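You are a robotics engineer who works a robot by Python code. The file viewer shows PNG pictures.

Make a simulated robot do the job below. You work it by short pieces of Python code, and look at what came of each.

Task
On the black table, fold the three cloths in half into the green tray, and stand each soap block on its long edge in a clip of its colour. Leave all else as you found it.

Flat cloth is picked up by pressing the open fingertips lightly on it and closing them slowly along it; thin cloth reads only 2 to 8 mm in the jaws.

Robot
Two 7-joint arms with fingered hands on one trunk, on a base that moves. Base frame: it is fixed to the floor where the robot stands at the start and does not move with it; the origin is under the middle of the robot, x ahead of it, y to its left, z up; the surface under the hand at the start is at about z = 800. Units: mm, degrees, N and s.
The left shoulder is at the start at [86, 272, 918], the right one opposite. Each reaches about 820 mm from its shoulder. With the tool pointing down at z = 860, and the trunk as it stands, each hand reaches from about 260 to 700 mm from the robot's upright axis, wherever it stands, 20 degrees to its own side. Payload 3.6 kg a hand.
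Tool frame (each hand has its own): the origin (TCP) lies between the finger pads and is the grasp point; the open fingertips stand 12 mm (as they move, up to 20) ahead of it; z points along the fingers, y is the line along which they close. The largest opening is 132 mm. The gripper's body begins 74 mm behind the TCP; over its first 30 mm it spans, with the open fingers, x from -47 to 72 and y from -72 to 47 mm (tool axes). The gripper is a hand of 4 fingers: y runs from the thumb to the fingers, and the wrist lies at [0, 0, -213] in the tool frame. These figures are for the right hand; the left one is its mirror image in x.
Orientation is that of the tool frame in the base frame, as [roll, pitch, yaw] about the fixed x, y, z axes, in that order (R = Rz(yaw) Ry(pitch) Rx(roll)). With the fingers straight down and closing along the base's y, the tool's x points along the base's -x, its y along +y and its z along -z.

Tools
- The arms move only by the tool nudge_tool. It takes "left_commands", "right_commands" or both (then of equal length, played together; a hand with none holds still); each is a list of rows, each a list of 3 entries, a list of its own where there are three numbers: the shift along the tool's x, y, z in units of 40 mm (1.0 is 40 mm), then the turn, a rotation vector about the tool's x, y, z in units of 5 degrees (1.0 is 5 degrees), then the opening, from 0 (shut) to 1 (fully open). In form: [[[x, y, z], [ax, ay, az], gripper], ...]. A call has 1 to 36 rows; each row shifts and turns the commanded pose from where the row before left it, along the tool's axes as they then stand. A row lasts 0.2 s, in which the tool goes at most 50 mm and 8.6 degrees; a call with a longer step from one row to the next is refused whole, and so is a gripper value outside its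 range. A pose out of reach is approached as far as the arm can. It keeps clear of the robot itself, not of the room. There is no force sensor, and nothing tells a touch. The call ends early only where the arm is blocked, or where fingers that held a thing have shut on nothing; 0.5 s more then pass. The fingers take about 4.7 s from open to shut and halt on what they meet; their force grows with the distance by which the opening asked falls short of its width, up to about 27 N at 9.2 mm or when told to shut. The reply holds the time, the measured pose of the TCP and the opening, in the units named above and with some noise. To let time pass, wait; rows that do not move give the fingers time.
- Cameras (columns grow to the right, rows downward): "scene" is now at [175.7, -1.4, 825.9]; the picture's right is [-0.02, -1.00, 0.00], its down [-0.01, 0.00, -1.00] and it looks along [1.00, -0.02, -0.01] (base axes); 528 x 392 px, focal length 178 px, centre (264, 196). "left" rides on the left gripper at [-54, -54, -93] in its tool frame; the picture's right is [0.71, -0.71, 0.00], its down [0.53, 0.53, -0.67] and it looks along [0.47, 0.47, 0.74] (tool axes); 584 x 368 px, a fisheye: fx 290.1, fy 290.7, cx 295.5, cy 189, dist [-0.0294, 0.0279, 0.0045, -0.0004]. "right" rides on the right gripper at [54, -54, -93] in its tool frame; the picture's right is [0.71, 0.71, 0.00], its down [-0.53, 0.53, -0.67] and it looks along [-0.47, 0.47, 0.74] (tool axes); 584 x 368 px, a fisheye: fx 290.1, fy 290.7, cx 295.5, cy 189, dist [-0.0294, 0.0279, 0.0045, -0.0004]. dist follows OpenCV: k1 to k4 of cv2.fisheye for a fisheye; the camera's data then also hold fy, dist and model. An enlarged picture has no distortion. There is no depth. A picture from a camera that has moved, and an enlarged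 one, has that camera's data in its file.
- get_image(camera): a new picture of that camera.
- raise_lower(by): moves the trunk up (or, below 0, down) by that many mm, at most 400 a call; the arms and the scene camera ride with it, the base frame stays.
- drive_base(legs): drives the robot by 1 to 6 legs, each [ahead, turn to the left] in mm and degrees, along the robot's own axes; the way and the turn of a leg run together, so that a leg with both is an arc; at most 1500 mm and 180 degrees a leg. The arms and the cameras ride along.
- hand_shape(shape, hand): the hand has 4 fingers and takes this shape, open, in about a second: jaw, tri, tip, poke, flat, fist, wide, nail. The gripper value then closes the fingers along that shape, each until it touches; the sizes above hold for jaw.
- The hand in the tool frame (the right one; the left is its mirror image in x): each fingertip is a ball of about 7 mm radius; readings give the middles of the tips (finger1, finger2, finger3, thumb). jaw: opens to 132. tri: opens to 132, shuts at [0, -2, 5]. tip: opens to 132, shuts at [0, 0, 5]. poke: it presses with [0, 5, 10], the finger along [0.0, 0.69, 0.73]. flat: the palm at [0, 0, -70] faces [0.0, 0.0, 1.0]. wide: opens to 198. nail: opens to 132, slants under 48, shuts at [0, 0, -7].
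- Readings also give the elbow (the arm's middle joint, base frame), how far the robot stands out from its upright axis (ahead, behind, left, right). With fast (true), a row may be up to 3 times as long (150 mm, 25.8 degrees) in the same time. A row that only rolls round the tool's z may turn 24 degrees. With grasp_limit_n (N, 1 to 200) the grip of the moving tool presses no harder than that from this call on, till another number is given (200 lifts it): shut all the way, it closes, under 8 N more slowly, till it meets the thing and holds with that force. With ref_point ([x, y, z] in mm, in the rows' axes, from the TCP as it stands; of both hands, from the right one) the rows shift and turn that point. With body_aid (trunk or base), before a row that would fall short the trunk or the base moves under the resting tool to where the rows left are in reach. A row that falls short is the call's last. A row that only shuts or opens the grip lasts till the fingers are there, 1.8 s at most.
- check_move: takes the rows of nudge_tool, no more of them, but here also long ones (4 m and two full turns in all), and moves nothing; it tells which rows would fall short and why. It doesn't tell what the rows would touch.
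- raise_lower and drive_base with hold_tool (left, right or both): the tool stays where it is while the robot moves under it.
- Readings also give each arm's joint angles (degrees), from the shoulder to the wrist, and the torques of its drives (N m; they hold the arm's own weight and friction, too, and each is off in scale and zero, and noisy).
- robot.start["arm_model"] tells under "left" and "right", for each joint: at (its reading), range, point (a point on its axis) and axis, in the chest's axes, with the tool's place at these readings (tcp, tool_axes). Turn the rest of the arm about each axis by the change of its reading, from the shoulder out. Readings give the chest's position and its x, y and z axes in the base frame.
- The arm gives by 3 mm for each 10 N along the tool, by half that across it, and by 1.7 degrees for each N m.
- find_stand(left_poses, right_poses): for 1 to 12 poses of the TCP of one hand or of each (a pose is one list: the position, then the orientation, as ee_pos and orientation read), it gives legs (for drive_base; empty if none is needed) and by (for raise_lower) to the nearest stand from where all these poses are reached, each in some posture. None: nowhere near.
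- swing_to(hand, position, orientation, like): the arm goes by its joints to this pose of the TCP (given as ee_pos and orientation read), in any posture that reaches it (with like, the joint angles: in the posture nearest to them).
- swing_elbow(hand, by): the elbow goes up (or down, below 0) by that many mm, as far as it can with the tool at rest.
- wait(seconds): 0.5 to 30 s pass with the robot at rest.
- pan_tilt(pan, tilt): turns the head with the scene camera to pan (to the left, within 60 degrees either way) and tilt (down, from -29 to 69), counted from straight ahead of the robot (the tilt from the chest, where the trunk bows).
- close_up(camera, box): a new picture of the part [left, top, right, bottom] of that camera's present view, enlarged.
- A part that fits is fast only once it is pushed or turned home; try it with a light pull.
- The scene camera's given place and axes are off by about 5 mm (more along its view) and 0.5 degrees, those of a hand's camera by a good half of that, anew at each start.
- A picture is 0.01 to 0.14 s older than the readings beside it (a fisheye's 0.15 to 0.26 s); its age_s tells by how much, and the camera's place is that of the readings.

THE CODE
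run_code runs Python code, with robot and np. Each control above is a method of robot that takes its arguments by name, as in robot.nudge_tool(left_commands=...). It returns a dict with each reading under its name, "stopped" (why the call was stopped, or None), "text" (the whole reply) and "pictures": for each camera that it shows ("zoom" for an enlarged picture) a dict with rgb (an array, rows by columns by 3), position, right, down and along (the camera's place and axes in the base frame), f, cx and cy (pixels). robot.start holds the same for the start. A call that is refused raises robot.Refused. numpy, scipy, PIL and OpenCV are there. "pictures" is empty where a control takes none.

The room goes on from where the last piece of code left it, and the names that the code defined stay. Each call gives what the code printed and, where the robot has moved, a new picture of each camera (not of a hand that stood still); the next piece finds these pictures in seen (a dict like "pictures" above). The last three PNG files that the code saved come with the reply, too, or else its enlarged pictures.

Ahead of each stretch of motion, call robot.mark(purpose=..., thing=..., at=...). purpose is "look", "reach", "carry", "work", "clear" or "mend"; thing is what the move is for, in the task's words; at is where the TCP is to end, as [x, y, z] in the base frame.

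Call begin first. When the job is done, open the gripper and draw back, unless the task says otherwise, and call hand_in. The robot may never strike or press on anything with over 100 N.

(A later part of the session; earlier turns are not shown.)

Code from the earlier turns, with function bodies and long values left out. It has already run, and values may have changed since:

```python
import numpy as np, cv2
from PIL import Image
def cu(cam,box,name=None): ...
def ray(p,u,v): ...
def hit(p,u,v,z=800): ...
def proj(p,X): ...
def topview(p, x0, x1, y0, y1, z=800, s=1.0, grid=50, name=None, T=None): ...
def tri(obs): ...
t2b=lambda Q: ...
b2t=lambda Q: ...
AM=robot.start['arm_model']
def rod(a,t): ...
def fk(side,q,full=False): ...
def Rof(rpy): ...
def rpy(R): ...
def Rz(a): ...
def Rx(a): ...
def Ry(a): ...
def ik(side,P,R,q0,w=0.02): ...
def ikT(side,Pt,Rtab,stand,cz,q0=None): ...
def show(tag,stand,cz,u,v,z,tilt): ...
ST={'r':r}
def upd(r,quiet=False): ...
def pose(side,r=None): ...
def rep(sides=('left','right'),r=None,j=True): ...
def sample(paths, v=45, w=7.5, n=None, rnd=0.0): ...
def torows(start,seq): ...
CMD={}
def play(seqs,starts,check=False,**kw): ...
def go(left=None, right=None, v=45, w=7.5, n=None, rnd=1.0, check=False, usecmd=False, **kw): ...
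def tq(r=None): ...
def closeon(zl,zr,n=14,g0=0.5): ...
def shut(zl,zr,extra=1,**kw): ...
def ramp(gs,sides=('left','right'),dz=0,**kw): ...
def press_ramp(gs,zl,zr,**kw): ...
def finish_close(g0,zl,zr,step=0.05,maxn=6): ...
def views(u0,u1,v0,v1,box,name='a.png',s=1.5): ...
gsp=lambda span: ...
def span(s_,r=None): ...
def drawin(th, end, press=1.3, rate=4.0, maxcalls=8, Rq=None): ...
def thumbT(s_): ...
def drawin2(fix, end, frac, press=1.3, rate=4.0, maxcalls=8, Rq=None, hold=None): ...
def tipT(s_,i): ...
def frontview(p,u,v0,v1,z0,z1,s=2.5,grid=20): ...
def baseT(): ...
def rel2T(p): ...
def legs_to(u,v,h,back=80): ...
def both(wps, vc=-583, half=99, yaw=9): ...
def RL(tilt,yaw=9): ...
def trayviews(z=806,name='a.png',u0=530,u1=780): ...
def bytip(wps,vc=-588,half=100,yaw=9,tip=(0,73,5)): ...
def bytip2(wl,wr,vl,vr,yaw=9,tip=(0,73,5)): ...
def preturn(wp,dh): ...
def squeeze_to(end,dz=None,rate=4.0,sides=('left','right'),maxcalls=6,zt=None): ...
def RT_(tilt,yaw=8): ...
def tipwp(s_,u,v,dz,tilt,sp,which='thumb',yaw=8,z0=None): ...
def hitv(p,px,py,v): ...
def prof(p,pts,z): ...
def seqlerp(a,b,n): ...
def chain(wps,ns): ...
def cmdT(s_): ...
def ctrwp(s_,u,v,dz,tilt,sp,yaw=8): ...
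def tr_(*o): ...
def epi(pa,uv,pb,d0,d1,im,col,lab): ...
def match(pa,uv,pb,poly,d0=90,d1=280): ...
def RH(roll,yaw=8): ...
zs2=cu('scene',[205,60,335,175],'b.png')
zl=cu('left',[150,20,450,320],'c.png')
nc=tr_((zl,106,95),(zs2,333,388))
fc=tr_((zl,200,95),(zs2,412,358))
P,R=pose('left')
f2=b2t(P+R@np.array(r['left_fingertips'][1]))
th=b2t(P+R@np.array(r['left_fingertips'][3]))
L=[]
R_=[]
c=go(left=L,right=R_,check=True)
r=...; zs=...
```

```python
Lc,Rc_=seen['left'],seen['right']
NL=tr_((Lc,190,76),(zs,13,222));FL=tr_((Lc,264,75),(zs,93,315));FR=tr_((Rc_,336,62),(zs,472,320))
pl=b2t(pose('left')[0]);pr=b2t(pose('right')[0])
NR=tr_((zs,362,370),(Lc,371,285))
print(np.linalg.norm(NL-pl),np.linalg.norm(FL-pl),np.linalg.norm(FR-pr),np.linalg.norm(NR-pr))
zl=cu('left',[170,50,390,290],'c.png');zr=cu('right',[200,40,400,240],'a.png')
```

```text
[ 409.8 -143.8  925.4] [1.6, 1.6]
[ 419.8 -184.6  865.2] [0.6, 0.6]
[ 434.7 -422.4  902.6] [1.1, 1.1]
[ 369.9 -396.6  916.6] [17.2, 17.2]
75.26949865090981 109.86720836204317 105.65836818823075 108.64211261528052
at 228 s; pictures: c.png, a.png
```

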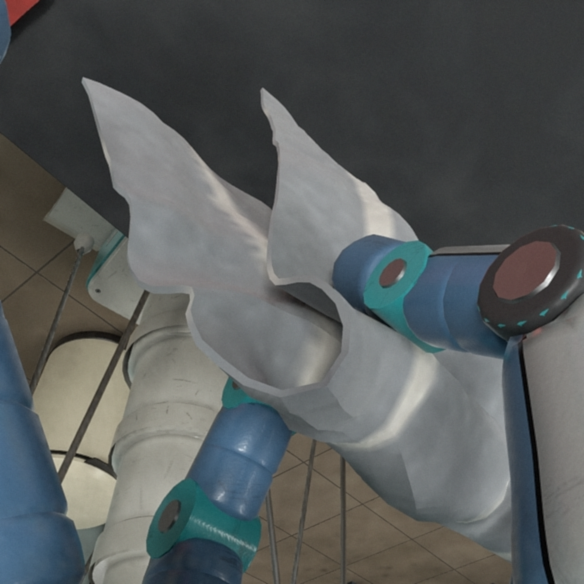

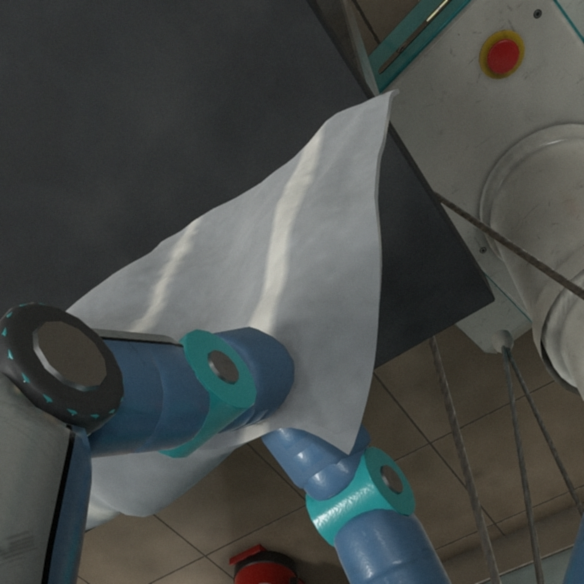

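```python
robot.mark(purpose="mend", thing="grey cloth", at=t2b([490,-300,955]).tolist())
L=[];R_=[]
for k,a in enumerate((22,38,54,66)):
    f=(k+1)/4;zr=1003+(1178-1003)*f
    R_.append(([435,-388,zr],RT_(0,8),0))
    L.append(([434,-388+190*np.cos(np.radians(a)),zr-6-190*np.sin(np.radians(a))],RH(3+72*f,8),0))
c=go(left=L,right=R_,check=True)
if 'every row' in c['text']:
    r=go(left=L,right=R_,v=25,w=7,rnd=0)
    r=ramp([0.6],sides=('left',))
    r=go(left=[([445,-255,985],RH(88,5),0.5),([490,-262,950],RH(98,0),gsp(54))],v=18,rnd=0.7);rep()
    r=upd(robot.wait(seconds=0.8))
    zs2=cu('scene',[205,40,350,175],'b.png')
    zl=cu('left',[150,20,450,320],'c.png');zr=cu('right',[150,0,400,220],'a.png')
```

```text
every row is in reach
left fingertips at the last pose, as now bent (base frame): [[340.0, -397.0, 925.0], [336.0, -415.0, 998.0], [336.0, -434.0, 1080.0], [349.0, -417.0, 998.0]]
right fingertips at the last pose, as now bent (base frame): [[311.0, -561.0, 1175.0], [315.0, -486.0, 1177.0], [329.0, -411.0, 1175.0], [326.0, -488.0, 1178.0]]
left T [ 489.9 -262.2  949.9] rpyT [  0.3 -82.1  89.3] w 37.0 ('q', [48.8, 38.8, -46.9, 60.0, -19.4, 79.5, -11.2])
right T [ 435.5 -387.9 1178.3] rpyT [179.8  -0.2 -82.1] w 11.5 ('q', [119.5, 23.9, -69.8, 65.5, 114.6, -105.0, -105.7])
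t 234.9 base T [  17.7 -481.9] 10.3 chest [-101.6, -471.0, 1130.7]
at 236 s; pictures: scene, right, left, b.png, c.png, a.png
```

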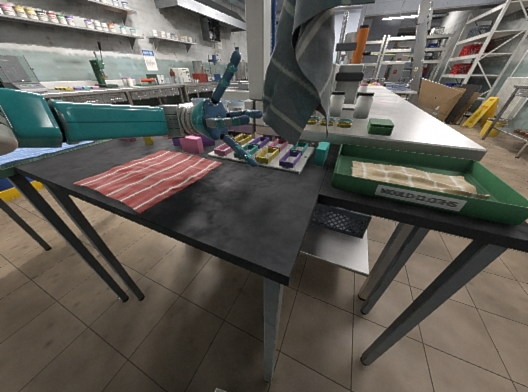

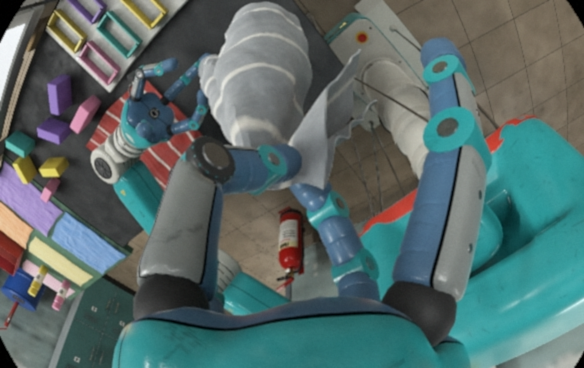

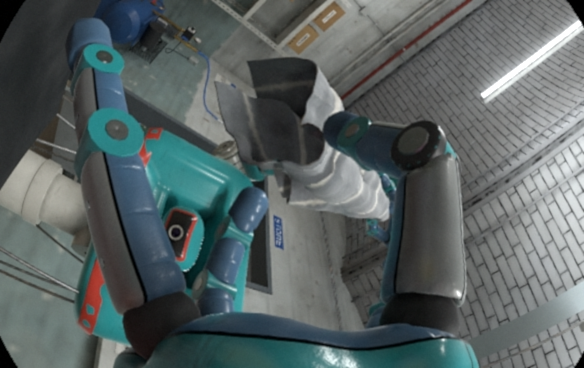

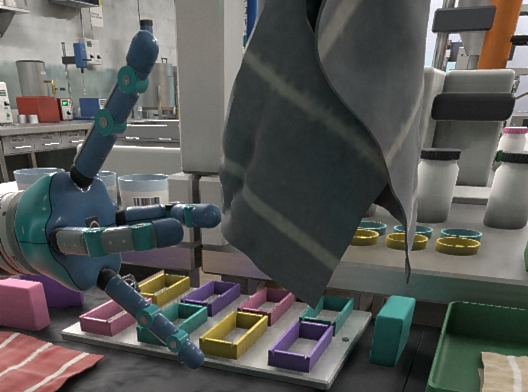

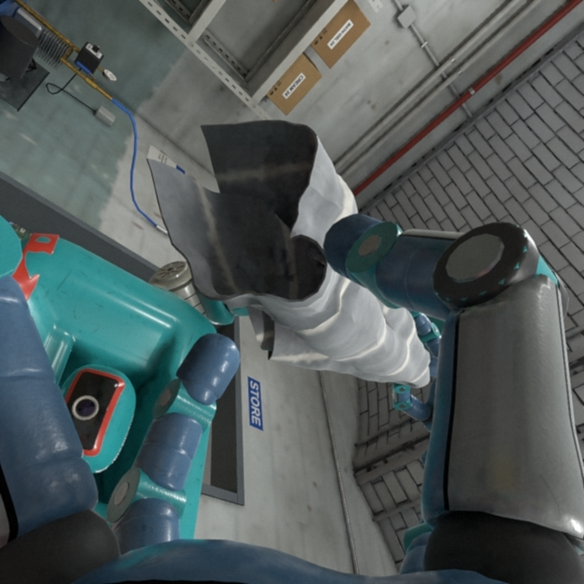

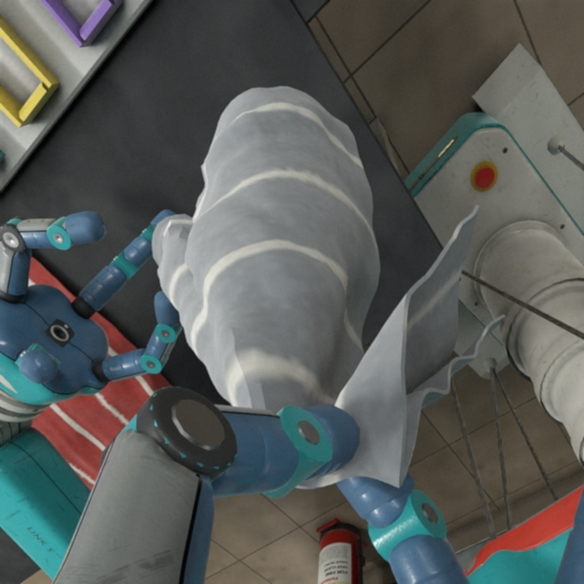

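```python
FL=tr_((zl,201,126),(zs2,408,283));NL=tr_((zl,148,158),(zs2,305,310))
silR=[(200,200),(205,170),(215,130),(235,98),(265,87),(300,92),(345,120)]
for q in [(240,122),(280,121),(312,128),(317,145),(305,190),(292,235),(327,265),(300,300)]:
    o,d=ray(zl,*q);print(q,[b2t(o+d*t).round() for t in (150,170,190,210,230)],match(zl,q,zr,silR))
print(b2t(zl['position']))
zs3=cu('scene',[285,85,345,150],'a.png');zl3=cu('left',[230,40,350,150],'b.png')
```

```text
[ 465.6 -407.1  936. ] [0.1, 0.1]
[ 459.2 -354.4  916. ] [0.2, 0.2]
(240, 122) [array([ 505., -317.,  923.]), array([ 500., -336.,  928.]), array([ 495., -354.,  934.]), array([ 490., -373.,  939.]), array([ 485., -391.,  944.])] (array([ 498.1, -343.1,  930.5]), np.float64(0.2888362362371593))
(280, 121) [array([ 514., -317.,  932.]), array([ 510., -335.,  938.]), array([ 506., -354.,  944.]), array([ 502., -372.,  951.]), array([ 498., -391.,  957.])] (array([ 503.4, -366.1,  948.8]), np.float64(0.2997755562948339))
(312, 128) [array([ 520., -315.,  940.]), array([ 517., -333.,  947.]), array([ 513., -351.,  955.]), array([ 510., -369.,  962.]), array([ 507., -388.,  970.])] (array([ 509.2, -374.5,  964.1]), np.float64(13.585987757234193))
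(317, 145) [array([ 518., -313.,  944.]), array([ 514., -330.,  952.]), array([ 511., -348.,  960.]), array([ 507., -366.,  968.]), array([ 504., -384.,  976.])] (array([ 505.5, -375.9,  972.1]), np.float64(4.353429525851234))
(305, 190) [array([ 507., -307.,  949.]), array([ 502., -324.,  958.]), array([ 497., -342.,  967.]), array([ 492., -359.,  976.]), array([ 487., -376.,  985.])] (array([ 494.8, -347.6,  970.2]), np.float64(0.12171524925278324))
(292, 235) [array([ 495., -300.,  955.]), array([ 488., -316.,  964.]), array([ 482., -333.,  974.]), array([ 475., -349.,  983.]), array([ 468., -365.,  993.])] (array([ 482.7, -329.9,  972.1]), np.float64(5.547170681946131))
(327, 265) [array([ 497., -293.,  968.]), array([ 491., -308.,  979.]), array([ 485., -323.,  990.]), array([ 479., -339., 1002.]), array([ 473., -354., 1013.])] (array([ 480. , -335.5,  999.3]), np.float64(18.246470978794868))
(300, 300) [array([ 484., -286.,  968.]), array([ 476., -301.,  979.]), array([ 468., -315.,  990.]), array([ 460., -330., 1001.]), array([ 452., -344., 1013.])] (array([ 468.7, -314.2,  989.3]), np.float64(58.84280518774917))
[ 543.9 -177.8  883.2]
at 236 s; pictures: a.png, b.png
```

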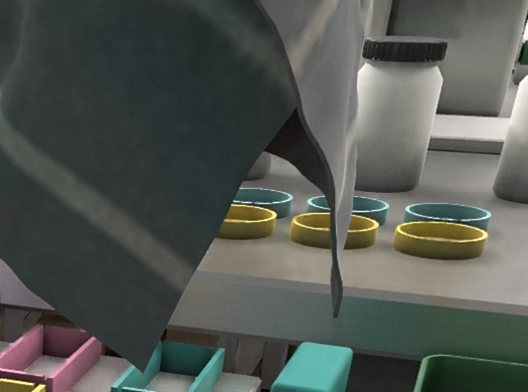

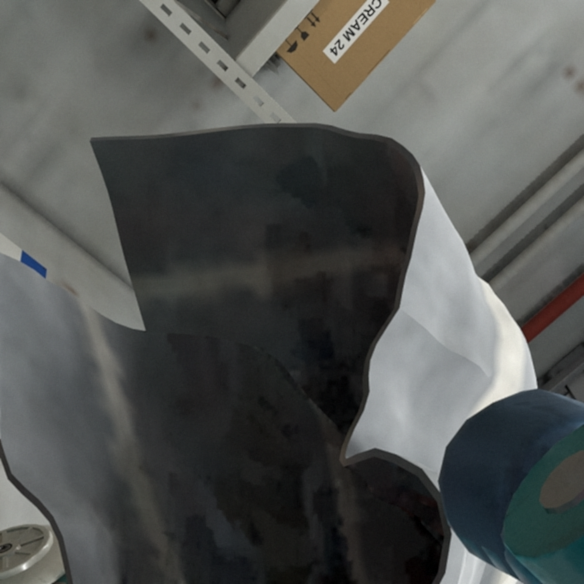

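```python
def frameA(head,pitch,roll):
    h,p=np.radians(head),np.radians(pitch)
    z=np.array([np.cos(h)*np.cos(p),np.sin(h)*np.cos(p),np.sin(p)]);y=np.array([np.sin(h),-np.cos(h),0]);x=np.cross(y,z)
    return np.stack([x,y,z],1)@Rz(roll)
robot.mark(purpose="reach", thing="grey cloth", at=t2b([451,-350,934]).tolist())
RA=frameA(-28,12,24);tgt=np.array([455,-352,935.])
L=[([405,-268,932],frameA(-55,10,12),gsp(54)),(tgt-RA[:,2]*45,RA,gsp(54))]
c=go(left=L+[(tgt-RA[:,2]*5,RA,gsp(54))],check=True)
if 'every row' in c['text']:
    r=go(left=L,v=20,w=7,rnd=0.8);rep(('left',))
    zs2=cu('scene',[225,70,335,165],'b.png')
    zl=cu('left',[150,20,450,320],'c.png')
```

```text
every row is in reach
left fingertips at the last pose, as now bent (base frame): [[379.0, -434.0, 849.0], [334.0, -478.0, 925.0], [301.0, -466.0, 1017.0], [364.0, -439.0, 946.0]]
left T [ 416.4 -331.6  925.6] rpyT [ -62.4  -63.2 -142.7] w 38.5 ('q', [-0.2, 23.5, -34.9, 120.9, -44.2, -4.9, -52.6])
t 239.2 base T [  17.8 -481.9] 10.3 chest [-102.0, -471.2, 1130.7]
at 239 s; pictures: scene, left, b.png, c.png
```

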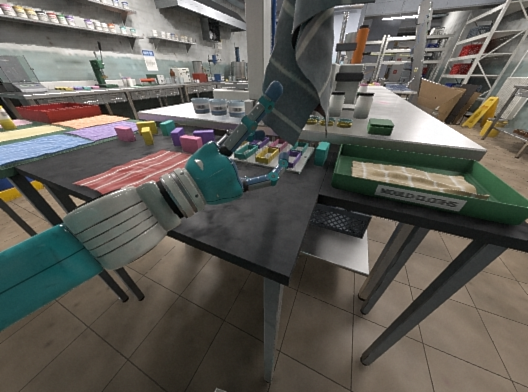

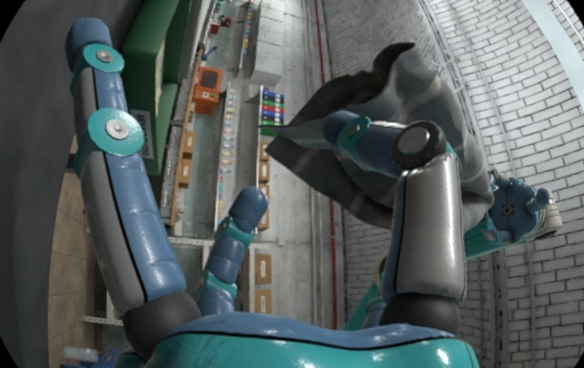

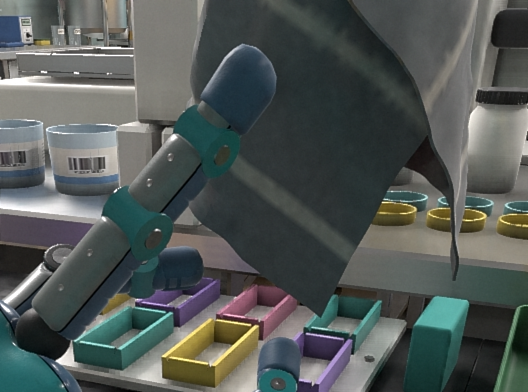

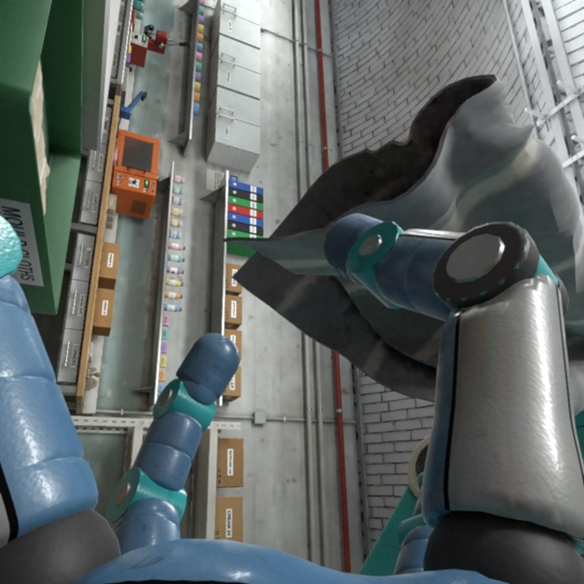

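```python
print(r['left_elbow'],b2t(r['left_elbow']))
NL=tr_((zl,225,240),(zs2,320,316))
# plane of the corner region: through the left camera (seen edge on)
P,R=pose('left');print('corner in tool',R.T@(t2b(NL)-P))
a=match(zl,(325,273),zs2,[(320,316),(290,298),(240,255),(205,228)],60,200);b=match(zl,(325,228),zs2,[(320,316),(355,255),(385,195),(410,160)],60,220)
print(a,b,R.T@(t2b(a[0])-P),R.T@(t2b(b[0])-P))
```

```text
[-38.0, -82.9, 838.1] [-15.2 -89.9 838.1]
[ 453.7 -359.4  917.5] [1.1, 1.1]
corner in tool [-13.   13.8  43.2]
(array([ 434.7, -335.3,  941.5]), np.float64(0.4849436213809322)) (array([ 480.9, -377.4,  967.2]), np.float64(0.3860738102674576)) [ 8.7 -9.6 20.9] [26.5 -0.3 85.3]
at 239 s; pictures: none, as the robot has not moved
```

```python
tgt=np.array([453,-354,941.])
r=go(left=[(tgt-RA[:,2]*3,RA,gsp(54))],v=12)
r=ramp([0.0,0.0],sides=('left',));tq()
if r['stopped']: CMD['left']=pose('left')
zs2=cu('scene',[235,80,335,165],'b.png')
zl=cu('left',[190,50,410,270],'c.png')
```

```text
left meas-cmd [-0.3 -0.4  0. ] z 940.4 w 0.0 tips [-0.2, 1.4, 8.3] [0.7, -3.7, 6.8] tq [6.06, 1.5, 2.01, 4.32, 0.08, 0.49, 0.36]
right meas-cmd [0.3 0.1 0.4] z 1178.4 w 11.5 tips [-0.1, 5.8, 2.0] [0.6, -5.1, 0.8] tq [13.93, 6.55, 3.93, -2.16, -0.02, -0.12, -0.1]
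at 244 s; pictures: scene, left, b.png, c.png
```

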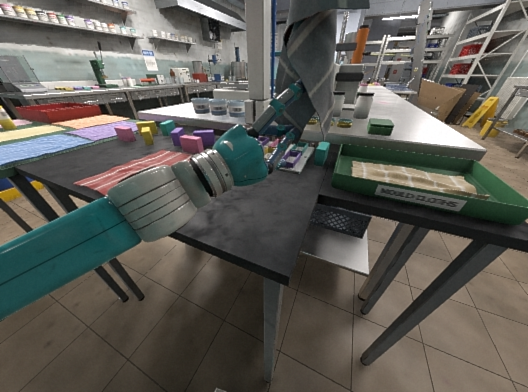

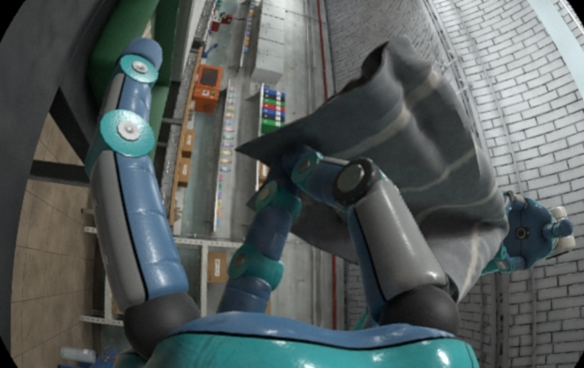

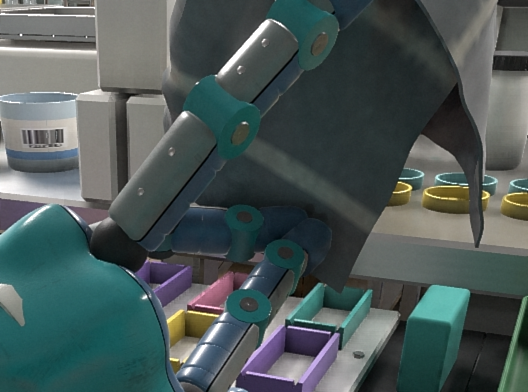

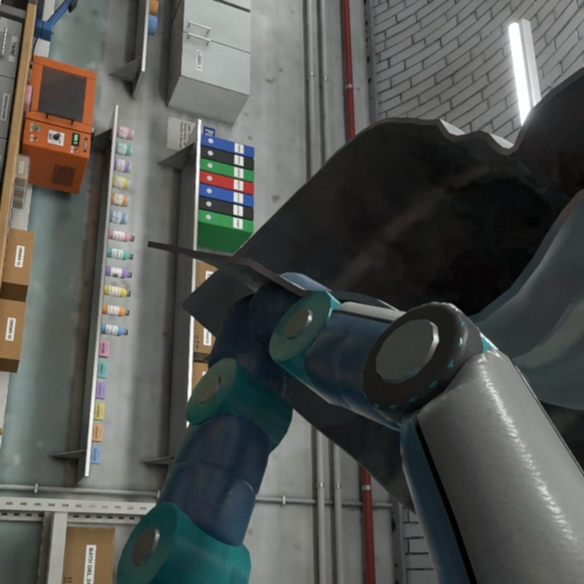

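```python
robot.mark(purpose="mend", thing="grey cloth", at=t2b([420,-325,1010]).tolist())
r=go(left=[(tgt-RA[:,2]*60+[0,0,-12],RA,gsp(50))],n=7)
r=upd(robot.raise_lower(by=115));rep()
RB=frameA(-44,40,-3);tgt=np.array([453,-354,941.+115])
L=[(tgt-RB[:,2]*65,RB,gsp(56))]
c=go(left=L+[(tgt,RB,gsp(56))],check=True)
if 'every row' in c['text']:
    r=go(left=L,v=20,w=6);rep(('left',));print(b2t(r['left_elbow']))
    r=upd(robot.wait(seconds=0.8))
    zs2=cu('scene',[225,70,335,165],'b.png')
    zl=cu('left',[150,20,450,320],'c.png')
```

```text
left T [ 401.8 -326.  1031. ] rpyT [ -62.4  -63.4 -142.8] w 36.6 ('q', [-4.8, 22.8, -33.6, 120.5, -44.3, -1.3, -53.6])
right T [ 436.5 -387.9 1292.4] rpyT [179.7  -0.2 -82.1] w 11.5 ('q', [109.5, 18.1, -52.8, 63.3, 99.2, -115.3, -103.9])
t 249.4 base T [  17.8 -481.9] 10.3 chest [-107.2, -470.6, 1246.3]
every row is in reach
left fingertips at the last pose, as now bent (base frame): [[369.0, -509.0, 977.0], [326.0, -475.0, 1061.0], [315.0, -398.0, 1124.0], [369.0, -451.0, 1059.0]]
left T [ 416.8 -320.4 1014.5] rpyT [  3.8 -49.8 131.2] w 42.9 ('q', [2.5, 8.0, -20.7, 85.1, -22.8, 55.4, -44.7])
t 252.3 base T [  17.7 -481.9] 10.3 chest [-107.5, -470.8, 1245.3]
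[  18.4 -161.8  937.1]
at 253 s; pictures: scene, right, left, b.png, c.png
```

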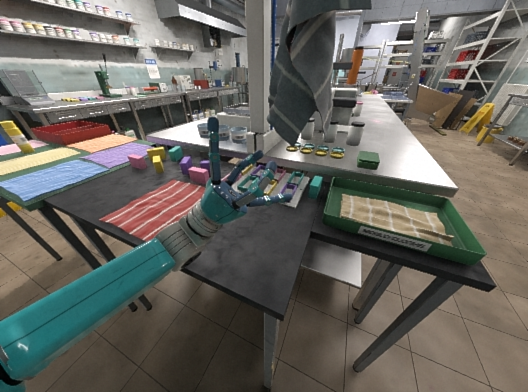

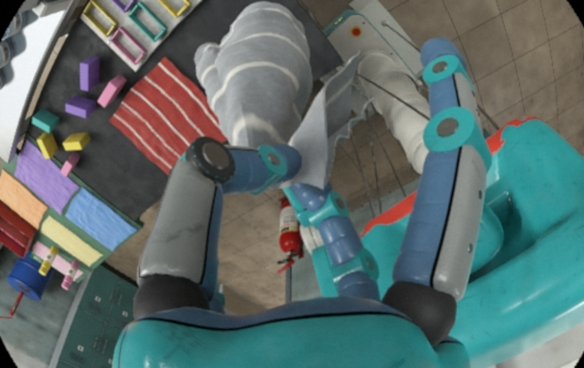

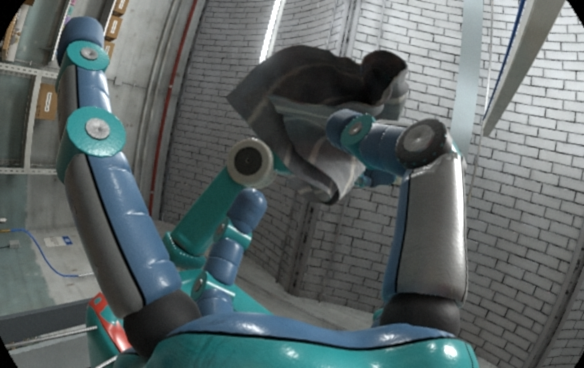

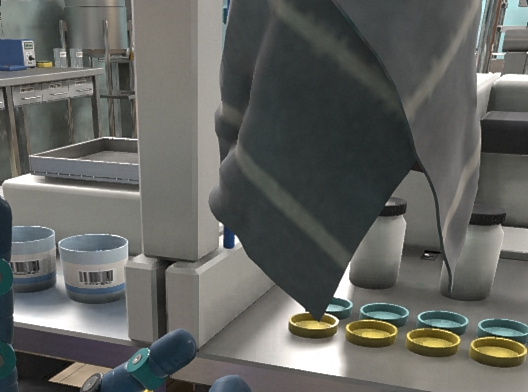

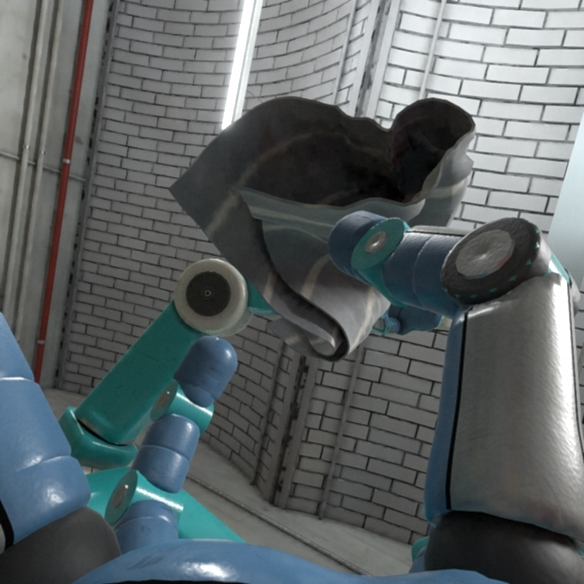

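```python
NL=tr_((zl,237,189),(zs2,320,321))
a=match(zl,(330,206),zs2,[(320,321),(290,297),(250,255),(213,212)],60,240);b=match(zl,(263,250),zs2,[(320,321),(350,262),(385,205),(412,160)],60,260)
print(a,b)
e1=(a[0]-NL)/np.linalg.norm(a[0]-NL);e2=(b[0]-NL)/np.linalg.norm(b[0]-NL);n=np.cross(e1,e2);n/=np.linalg.norm(n)
print(np.round(e1,2).tolist(),np.round(e2,2).tolist(),e1@e2,np.round(n,2).tolist(),np.round(-RB[:,1],2).tolist())
print(NL+22*(e1+e2))
```

```text
[ 453.4 -359.3 1033.2] [0.1, 0.1]
(array([ 454.7, -332.3, 1051.4]), np.float64(0.7781030063460068)) (array([ 438.8, -387. , 1096.2]), np.float64(4.380963489427995))
[0.04, 0.83, 0.56] [-0.21, -0.39, 0.9] 0.16694593498056046 [0.98, -0.15, 0.16] [0.72, 0.69, -0.04]
[ 449.7 -349.7 1065.2]
at 253 s; pictures: none, as the robot has not moved
```

```python
zl=cu('left',[240,60,400,220],'c.png');zs2=cu('scene',[260,85,330,150],'b.png')
im=(255*(zl['rgb']/255.)**0.6).astype(np.uint8);Image.fromarray(im).save('c.png')
im=(255*(zs2['rgb']/255.)**0.6).astype(np.uint8);Image.fromarray(im).save('b.png')
print(proj(zl,t2b(NL)),proj(zs2,t2b(NL)))
```

```text
[102.9 160.6] [255.2 378.5]
at 253 s; pictures: c.png, b.png
```

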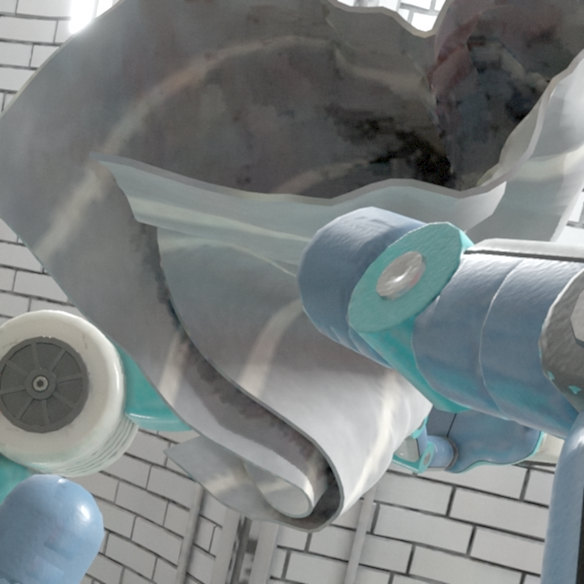

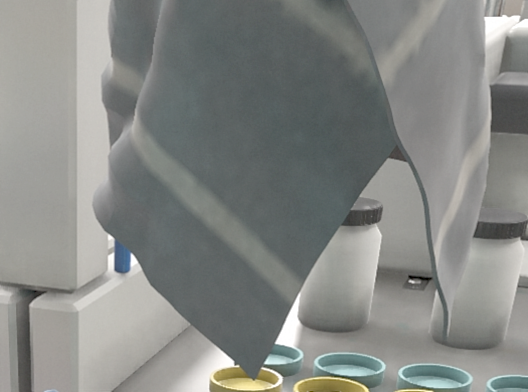

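```python
import inspect
rep()
print(ST['r']['text'])
B={c:robot.get_image(camera=c)['pictures'][c] for c in ('scene','left','right')}
for c in B: Image.fromarray(B[c]['rgb']).resize((B[c]['rgb'].shape[1]*2,B[c]['rgb'].shape[0]*2),Image.BICUBIC).save(c+'.png')
```

```text
left T [ 416.7 -320.3 1014.6] rpyT [  3.7 -49.9 131.4] w 42.9 ('q', [2.4, 8.0, -20.7, 85.2, -22.9, 55.3, -44.8])
right T [ 435.8 -387.9 1293.3] rpyT [179.8  -0.2 -82.1] w 11.5 ('q', [109.7, 18.1, -52.7, 63.1, 99.3, -115.4, -104.0])
t 253.1 base T [  17.8 -481.9] 10.3 chest [-107.5, -470.8, 1245.3]
t: 253.1
left_ee_pos: [319.6, -417.2, 1014.6]
left_orientation: [3.7, -49.9, 116.4]
left_grip_width: 42.9
left_shape: tip
left_fingertips: [[-95.8, 0.1, -9.3], [-0.7, 28.9, 5.1], [95.9, -0.5, -9.1], [0.3, -28.7, 4.6]]
left_joint angles: [2.4, 8.0, -20.7, 85.2, -22.9, 55.3, -44.8]
left_joint torques: [5.76, 0.97, 0.42, 4.24, 0.49, 0.57, 0.36]
left_elbow: [-24.1, -161.0, 937.1]
right_ee_pos: [320.5, -487.5, 1293.3]
right_orientation: [179.8, -0.2, -97.1]
right_grip_width: 11.5
right_shape: tip
right_fingertips: [[74.8, -0.2, 3.3], [-0.1, 5.8, 2.0], [-75.8, 0.0, 4.2], [0.6, -5.1, 0.8]]
right_joint angles: [109.7, 18.1, -52.7, 63.1, 99.3, -115.4, -104.0]
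right_joint torques: [14.83, 6.47, 3.88, -0.82, 0.01, -0.13, -0.02]
right_elbow: [199.9, -717.9, 1381.0]
trunk travel left (down, up): [-523.0, 153.0]
robot x, y, heading: [-107.5, -470.1, -4.7]
stands out: [510.0, 260.0, 380.0, 340.0]
chest position: [-107.5, -470.8, 1245.3]
chest axes: [[0.9967, -0.0814, -0.0077], [0.0814, 0.9967, 0.0], [0.0077, -0.0006, 1.0]]
head pan, tilt: [13.9, 35.0]
at 253 s; pictures: scene.png, left.png, right.png
```

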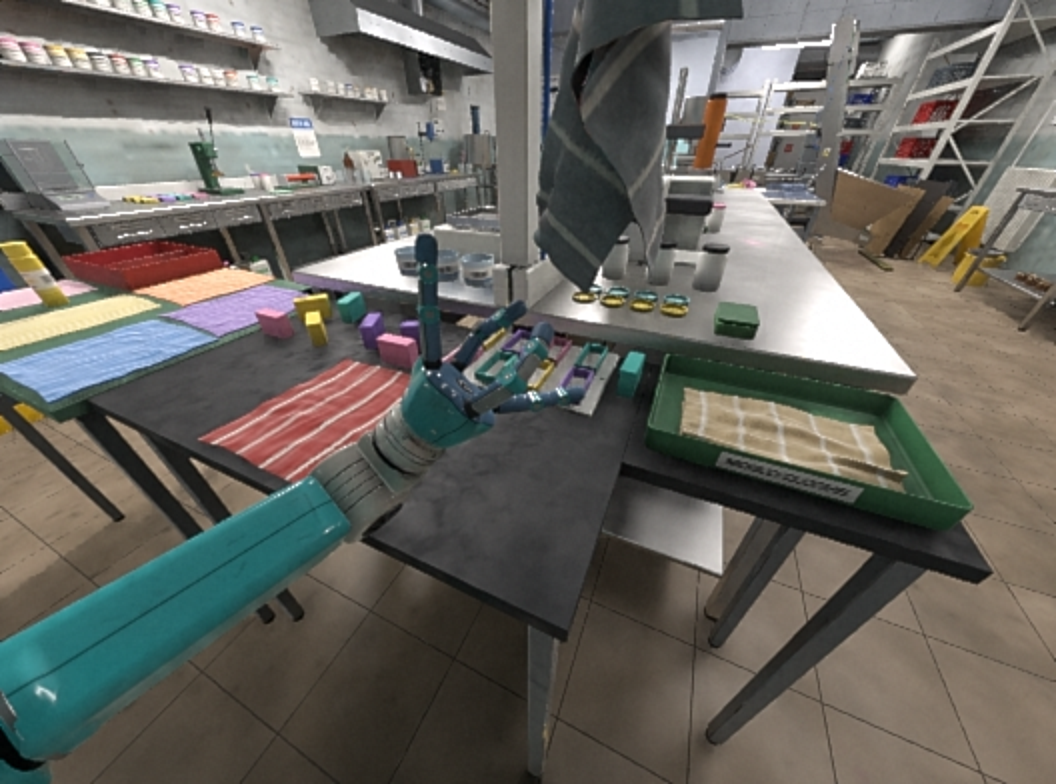

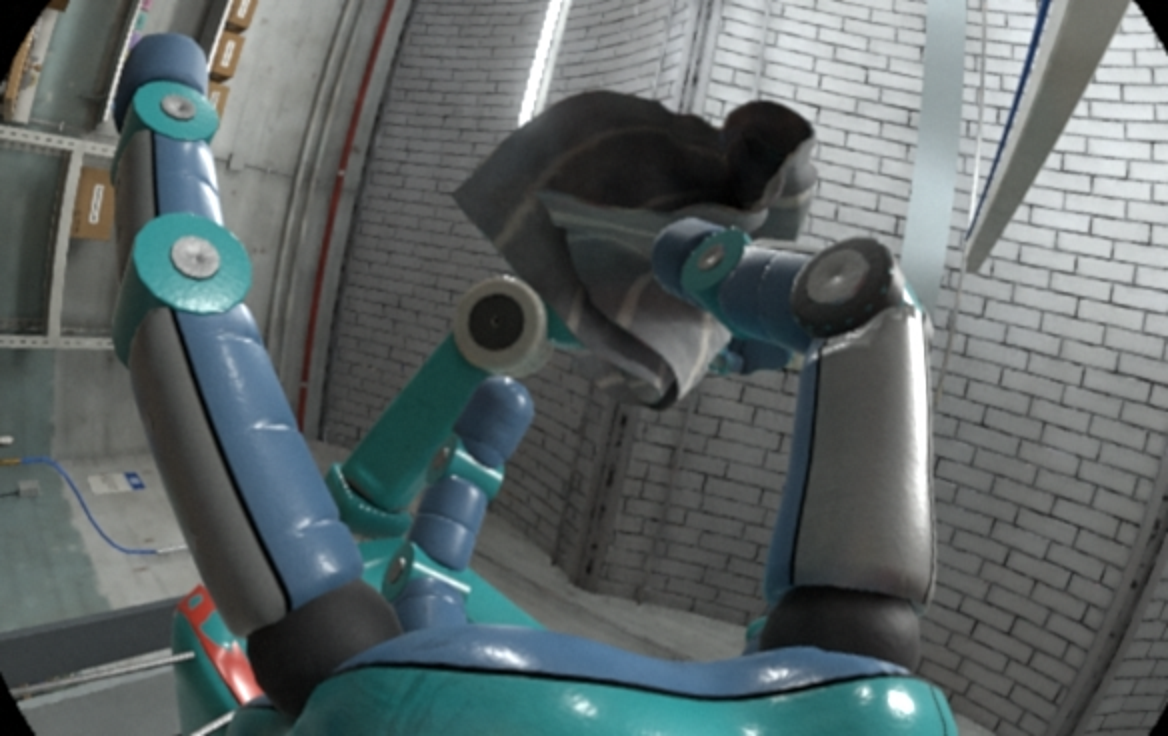

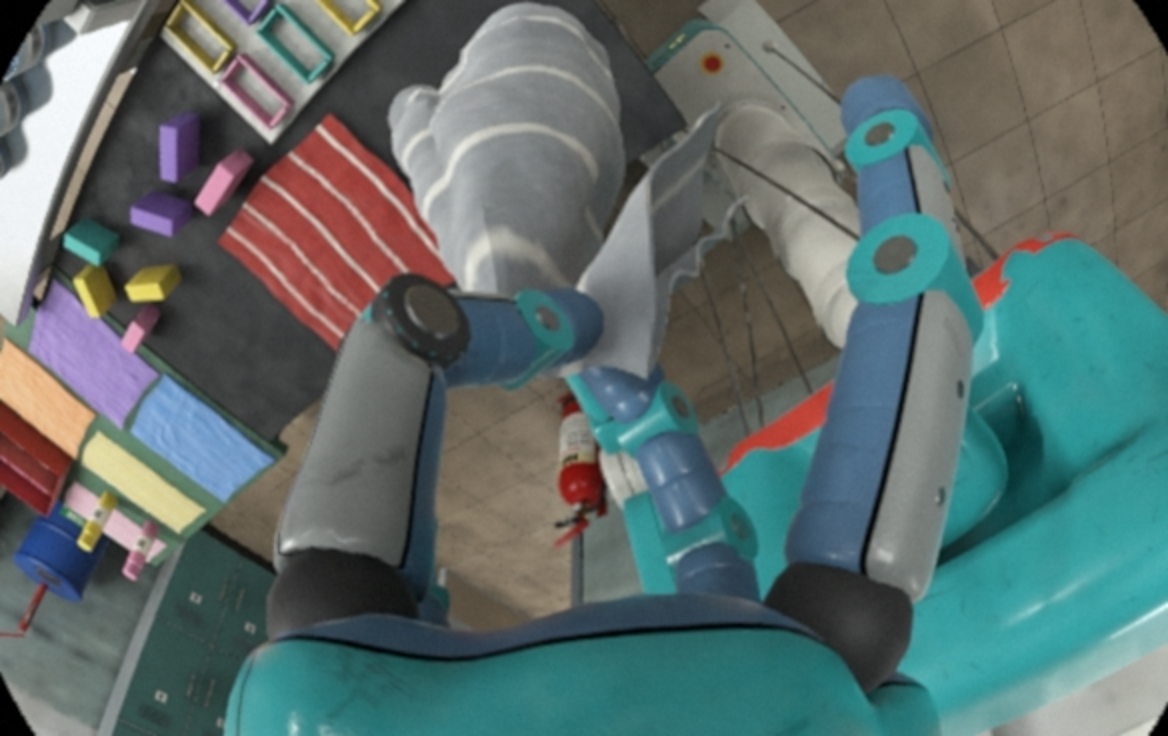

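```python
def gam(im,g=0.6): return (255*(np.asarray(im)/255.)**g).astype(np.uint8)
Image.fromarray(gam(zl['rgb'])).save('a.png');Image.fromarray(gam(zs2['rgb'])).save('b.png')
print(zl['rgb'].shape,zs2['rgb'].shape)
NL=tr_((zl,103,160),(zs2,255,378))
left_poly=[(103,160),(190,183),(270,198),(390,185),(480,190)]
near_poly=[(103,160),(135,220),(158,227),(165,280),(215,365)]
for uv in [(230,359),(205,340),(160,290),(125,245),(95,210)]:
    print('L',match(zs2,uv,zl,left_poly))
for uv in [(270,350),(285,320),(310,270),(360,200),(395,148)]:
    print('N',match(zs2,uv,zl,near_poly))
print(b2t(zl['position']),b2t(zs2['position']))
```

```text
(584, 584, 3) (392, 528, 3)
[ 453.5 -359.3 1033.3] [0.1, 0.1]
L (array([ 427.8, -359.1, 1046.6]), np.float64(159.97958472332266))
L (array([ 427.2, -352.5, 1050.6]), np.float64(161.88053991849813))
L (array([ 426.6, -340.4, 1061.5]), np.float64(168.20099585488475))
L (array([ 425.8, -331.2, 1071.3]), np.float64(189.9133641685201))
L (array([ 424.6, -323.7, 1078.9]), np.float64(212.8505332461438))
N (array([ 431.1, -368.1, 1049.1]), np.float64(76.35243845271638))
N (array([ 433.9, -370.4, 1055.9]), np.float64(58.26481641905106))
N (array([ 437.9, -374.1, 1067.2]), np.float64(33.75097828894103))
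N (array([ 443.2, -382.6, 1082.5]), np.float64(17.739438719365495))
N (array([ 446.1, -388.3, 1093.5]), np.float64(7.658750174945607))
[ 426.8 -259.8  911. ] [ 173.4 -432.  1136.5]
at 253 s; pictures: a.png, b.png
```

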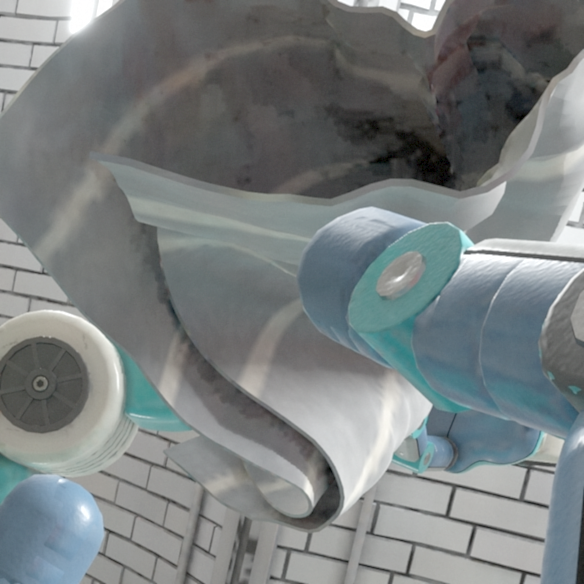

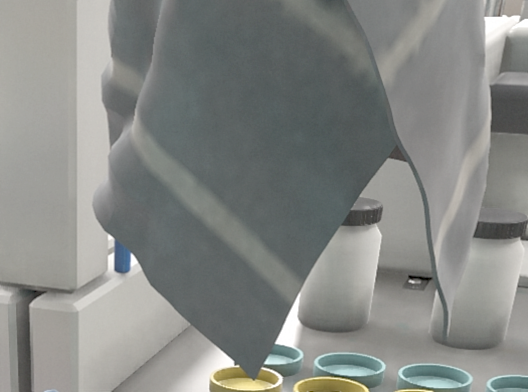

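```python
for uv in [(230,359),(205,340),(160,290),(125,245),(95,210)]:
    print('L',match(zs2,uv,zl,left_poly,250,400))
for uv in [(270,350),(285,320),(310,270),(360,200),(395,148)]:
    print('N',match(zs2,uv,zl,near_poly,250,400))
print()
for uv in [(150,172),(190,183),(270,198),(330,200),(390,185)]:
    print('L',match(zl,uv,zs2,[(255,378),(205,340),(160,290),(125,245),(95,210)],100,300))
for uv in [(120,192),(135,220),(158,227),(165,280),(215,365)]:
    print('N',match(zl,uv,zs2,[(255,378),(285,320),(310,270),(360,200),(395,148)],100,300))
```

```text
L (array([ 453.3, -351.8, 1037.6]), np.float64(1.6362649381909258))
L (array([ 453.1, -344.4, 1041.9]), np.float64(1.5334467735545547))
L (array([ 456. , -329.7, 1052.8]), np.float64(0.37513900324385835))
L (array([ 460.6, -317.3, 1062.3]), np.float64(0.16199874185499324))
L (array([ 461.9, -307.7, 1070.3]), np.float64(13.858375076229098))
N (array([ 451.8, -363. , 1042. ]), np.float64(0.08486396616929802))
N (array([ 450.2, -366.5, 1050.9]), np.float64(0.8995453248608819))
N (array([ 449.3, -371.6, 1064.2]), np.float64(0.4560398163874786))
N (array([ 451.4, -381.1, 1080.9]), np.float64(0.42729700641253443))
N (array([ 450.5, -387.6, 1092.8]), np.float64(0.4912831111415539))

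L (array([ 453.3, -352.7, 1037.3]), np.float64(0.7172064244609647))
L (array([ 452.9, -347.1, 1040.7]), np.float64(0.9949998095259593))
L (array([ 453.4, -336.4, 1048.3]), np.float64(0.7130028281095645))
L (array([ 455.3, -328.7, 1054.2]), np.float64(0.6795079363749145))
L (array([ 459.6, -321.1, 1059. ]), np.float64(0.5559272532333697))
N (array([ 451.1, -364.3, 1045.5]), np.float64(0.7025533929743135))
N (array([ 448.6, -369.5, 1058.3]), np.float64(0.5481850083469263))
N (array([ 452. , -384.3, 1087. ]), np.float64(0.21733202163744822))
N (array([ 441.6, -385.9, 1096.2]), np.float64(16.544678134788757))
N (array([ 425.1, -358.2, 1079.4]), np.float64(90.42488035877402))
at 253 s; pictures: none, as the robot has not moved
```

```python
st=baseT();print(st)
ql=ST['r']['left_joint angles']
print([a for a in AM['left']['range']])
PIN=np.array([451.7,-349.8,1064.8])
for h in (-55,-65,-75,-85):
  for p in (40,50,60):
    for ro in (0,):
        R=frameA(h,p,ro)
        q,e,a=ikT('left',PIN-R@[0,0,3],R,st,1245.3,ql)
        _,_,pts=fk('left',q,True)
        print(h,p,ro,np.round(q),round(e,1),round(a,1),'elbow z',round(pts[3][2]+1245),'wrist z',round(pts[5][2]+1245))
```

```text
(np.float64(17.833806776620158), np.float64(-481.904778287012), 10.3)
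[[-66.0, 170.0], [-23.0, 147.0], [-147.0, 147.0], [2.0, 144.0], [-164.0, 164.0], [-115.0, 115.0], [-172.0, 172.0]]
-55 40 0 [ 12.  10. -24.  84. -23.  53. -37.] 0.0 0.0 elbow z 950 wrist z 926
-55 50 0 [ 15.   4. -21.  74. -20.  66. -43.] 0.0 0.0 elbow z 951 wrist z 899
-55 60 0 [ 19.  -2. -18.  62. -16.  78. -47.] 0.0 0.0 elbow z 959 wrist z 877
-65 40 0 [ 18.  13. -26.  78. -22.  61. -31.] 0.0 0.0 elbow z 962 wrist z 926
-65 50 0 [ 19.   6. -23.  68. -18.  72. -36.] 0.0 0.0 elbow z 961 wrist z 899
-65 60 0 [ 23.  -0. -20.  57. -15.  83. -39.] 0.0 0.0 elbow z 968 wrist z 877
-75 40 0 [ 23.  14. -27.  71. -21.  70. -25.] 0.0 0.0 elbow z 976 wrist z 926
-75 50 0 [ 25.   7. -25.  62. -17.  79. -29.] 0.0 0.0 elbow z 974 wrist z 899
-75 60 0 [ 27.   1. -21.  51. -14.  90. -32.] 0.0 0.0 elbow z 980 wrist z 877
-85 40 0 [ 29.  14. -29.  62. -20.  80. -20.] 0.0 0.0 elbow z 993 wrist z 926
-85 50 0 [ 30.   7. -26.  53. -17.  88. -23.] 0.0 0.0 elbow z 990 wrist z 899
-85 60 0 [ 33.   1. -22.  43. -13.  97. -25.] 0.0 0.0 elbow z 996 wrist z 877
at 253 s; pictures: none, as the robot has not moved
```

```python
RA=frameA(-80,50,0)
pre=PIN-RA@[0,0,3]-RA@[0,0,48]
print(pre)
robot.mark(purpose='mend',thing='grey cloth corner',at=t2b(PIN).tolist())
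r=go(left=[(pre,RA,gsp(46))],v=25,w=6)
rep(('left',))
zs3=cu('scene',[250,70,350,170],'b.png')
pl=robot.get_image(camera='left')['pictures']['left']
Image.fromarray(gam(pl['rgb'],.7)).resize((1168,736),Image.BICUBIC).save('a.png')
```

```text
[ 446.  -317.5 1025.7]
left T [ 446.3 -317.3 1026.4] rpyT [ -0.2 -40.   99.6] w 31.4 ('q', [30.0, 8.9, -25.6, 46.3, -15.0, 93.8, -27.5])
t 255.3 base T [  17.7 -481.9] 10.3 chest [-107.2, -470.9, 1245.3]
at 256 s; pictures: scene, left, b.png, a.png
```

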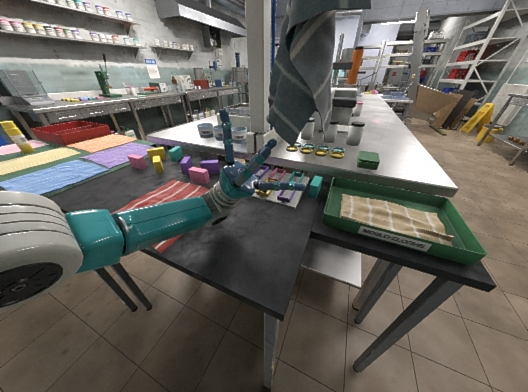

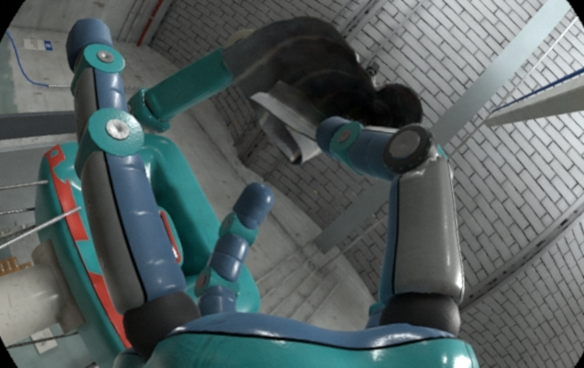

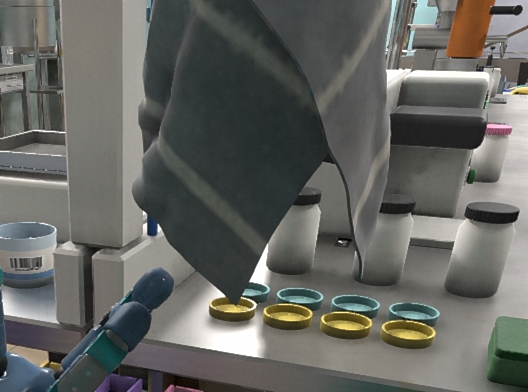

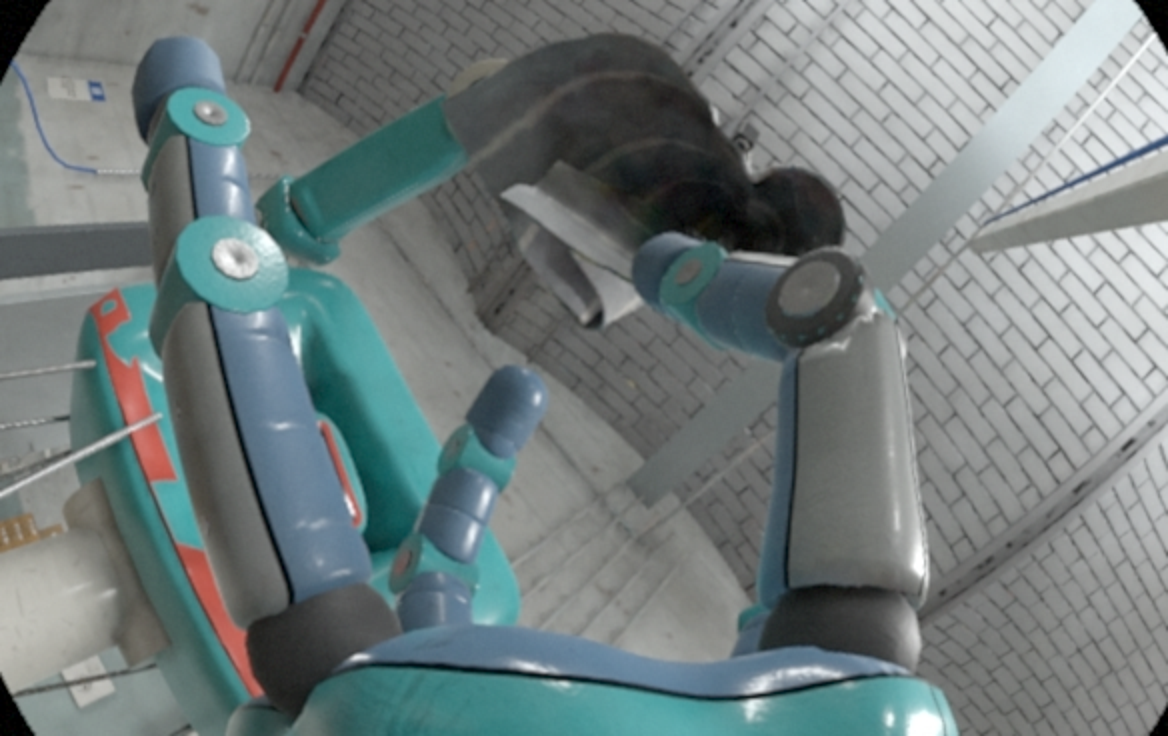

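```python
tr_((pl,250.5,97),(zs3,236,305))
tr_((pl,250.5,97),(zl,103,160))
print(proj(pl,t2b(NL)),proj(pl,t2b(PIN)),proj(pl,t2b([453.1,-344.4,1041.9])),proj(pl,t2b([456,-329.7,1052.8])))
P,R=pose('left');f=ST['r']['left_fingertips']
for i in (1,3): print(i,b2t(P+R@np.array(f[i])),proj(zs3,P+R@np.array(f[i])),proj(pl,P+R@np.array(f[i])))
zl2=cu('left',[230,50,370,190],'a.png');Image.fromarray(gam(zl2['rgb'])).save('a.png')
```

```text
[ 453.9 -359.4 1031.9] [1.6, 1.6]
[ 453.5 -361.  1033.6] [1.1, 1.1]
[254.5  99.9] [295.5 118.1] [282.9 121.4] [316.2 137.6]
1 [ 424.2 -325.  1030.3] [135.9 322.5] [261. 195.]
3 [ 468.5 -317.5 1030.6] [159.3 286.4] [334.4 137.1]
at 256 s; pictures: a.png
```

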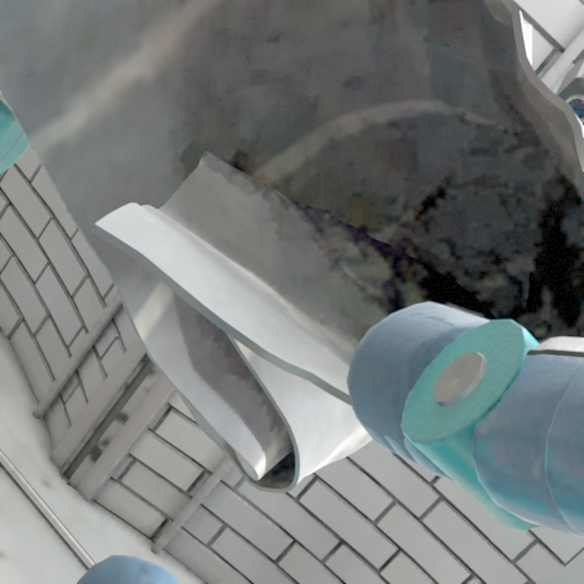

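```python
tgt=PIN-RA@[0,0,3]+[0.5,0,-1.5]
r=go(left=[(tgt,RA,gsp(46))],v=16,w=6)
zs3=cu('scene',[250,70,350,170],'b.png')
pl=robot.get_image(camera='left')['pictures']['left']
Image.fromarray(gam(pl['rgb'],.7)).resize((1168,736),Image.BICUBIC).save('a.png')
rep(('left',))
```

```text
left T [ 452.3 -347.8 1060.1] rpyT [ -0.1 -40.  100.1] w 31.4 ('q', [28.6, 8.0, -26.0, 56.5, -15.8, 84.2, -26.4])
t 257.0 base T [  17.8 -481.9] 10.3 chest [-107.3, -470.8, 1245.3]
at 257 s; pictures: scene, left, b.png, a.png
```

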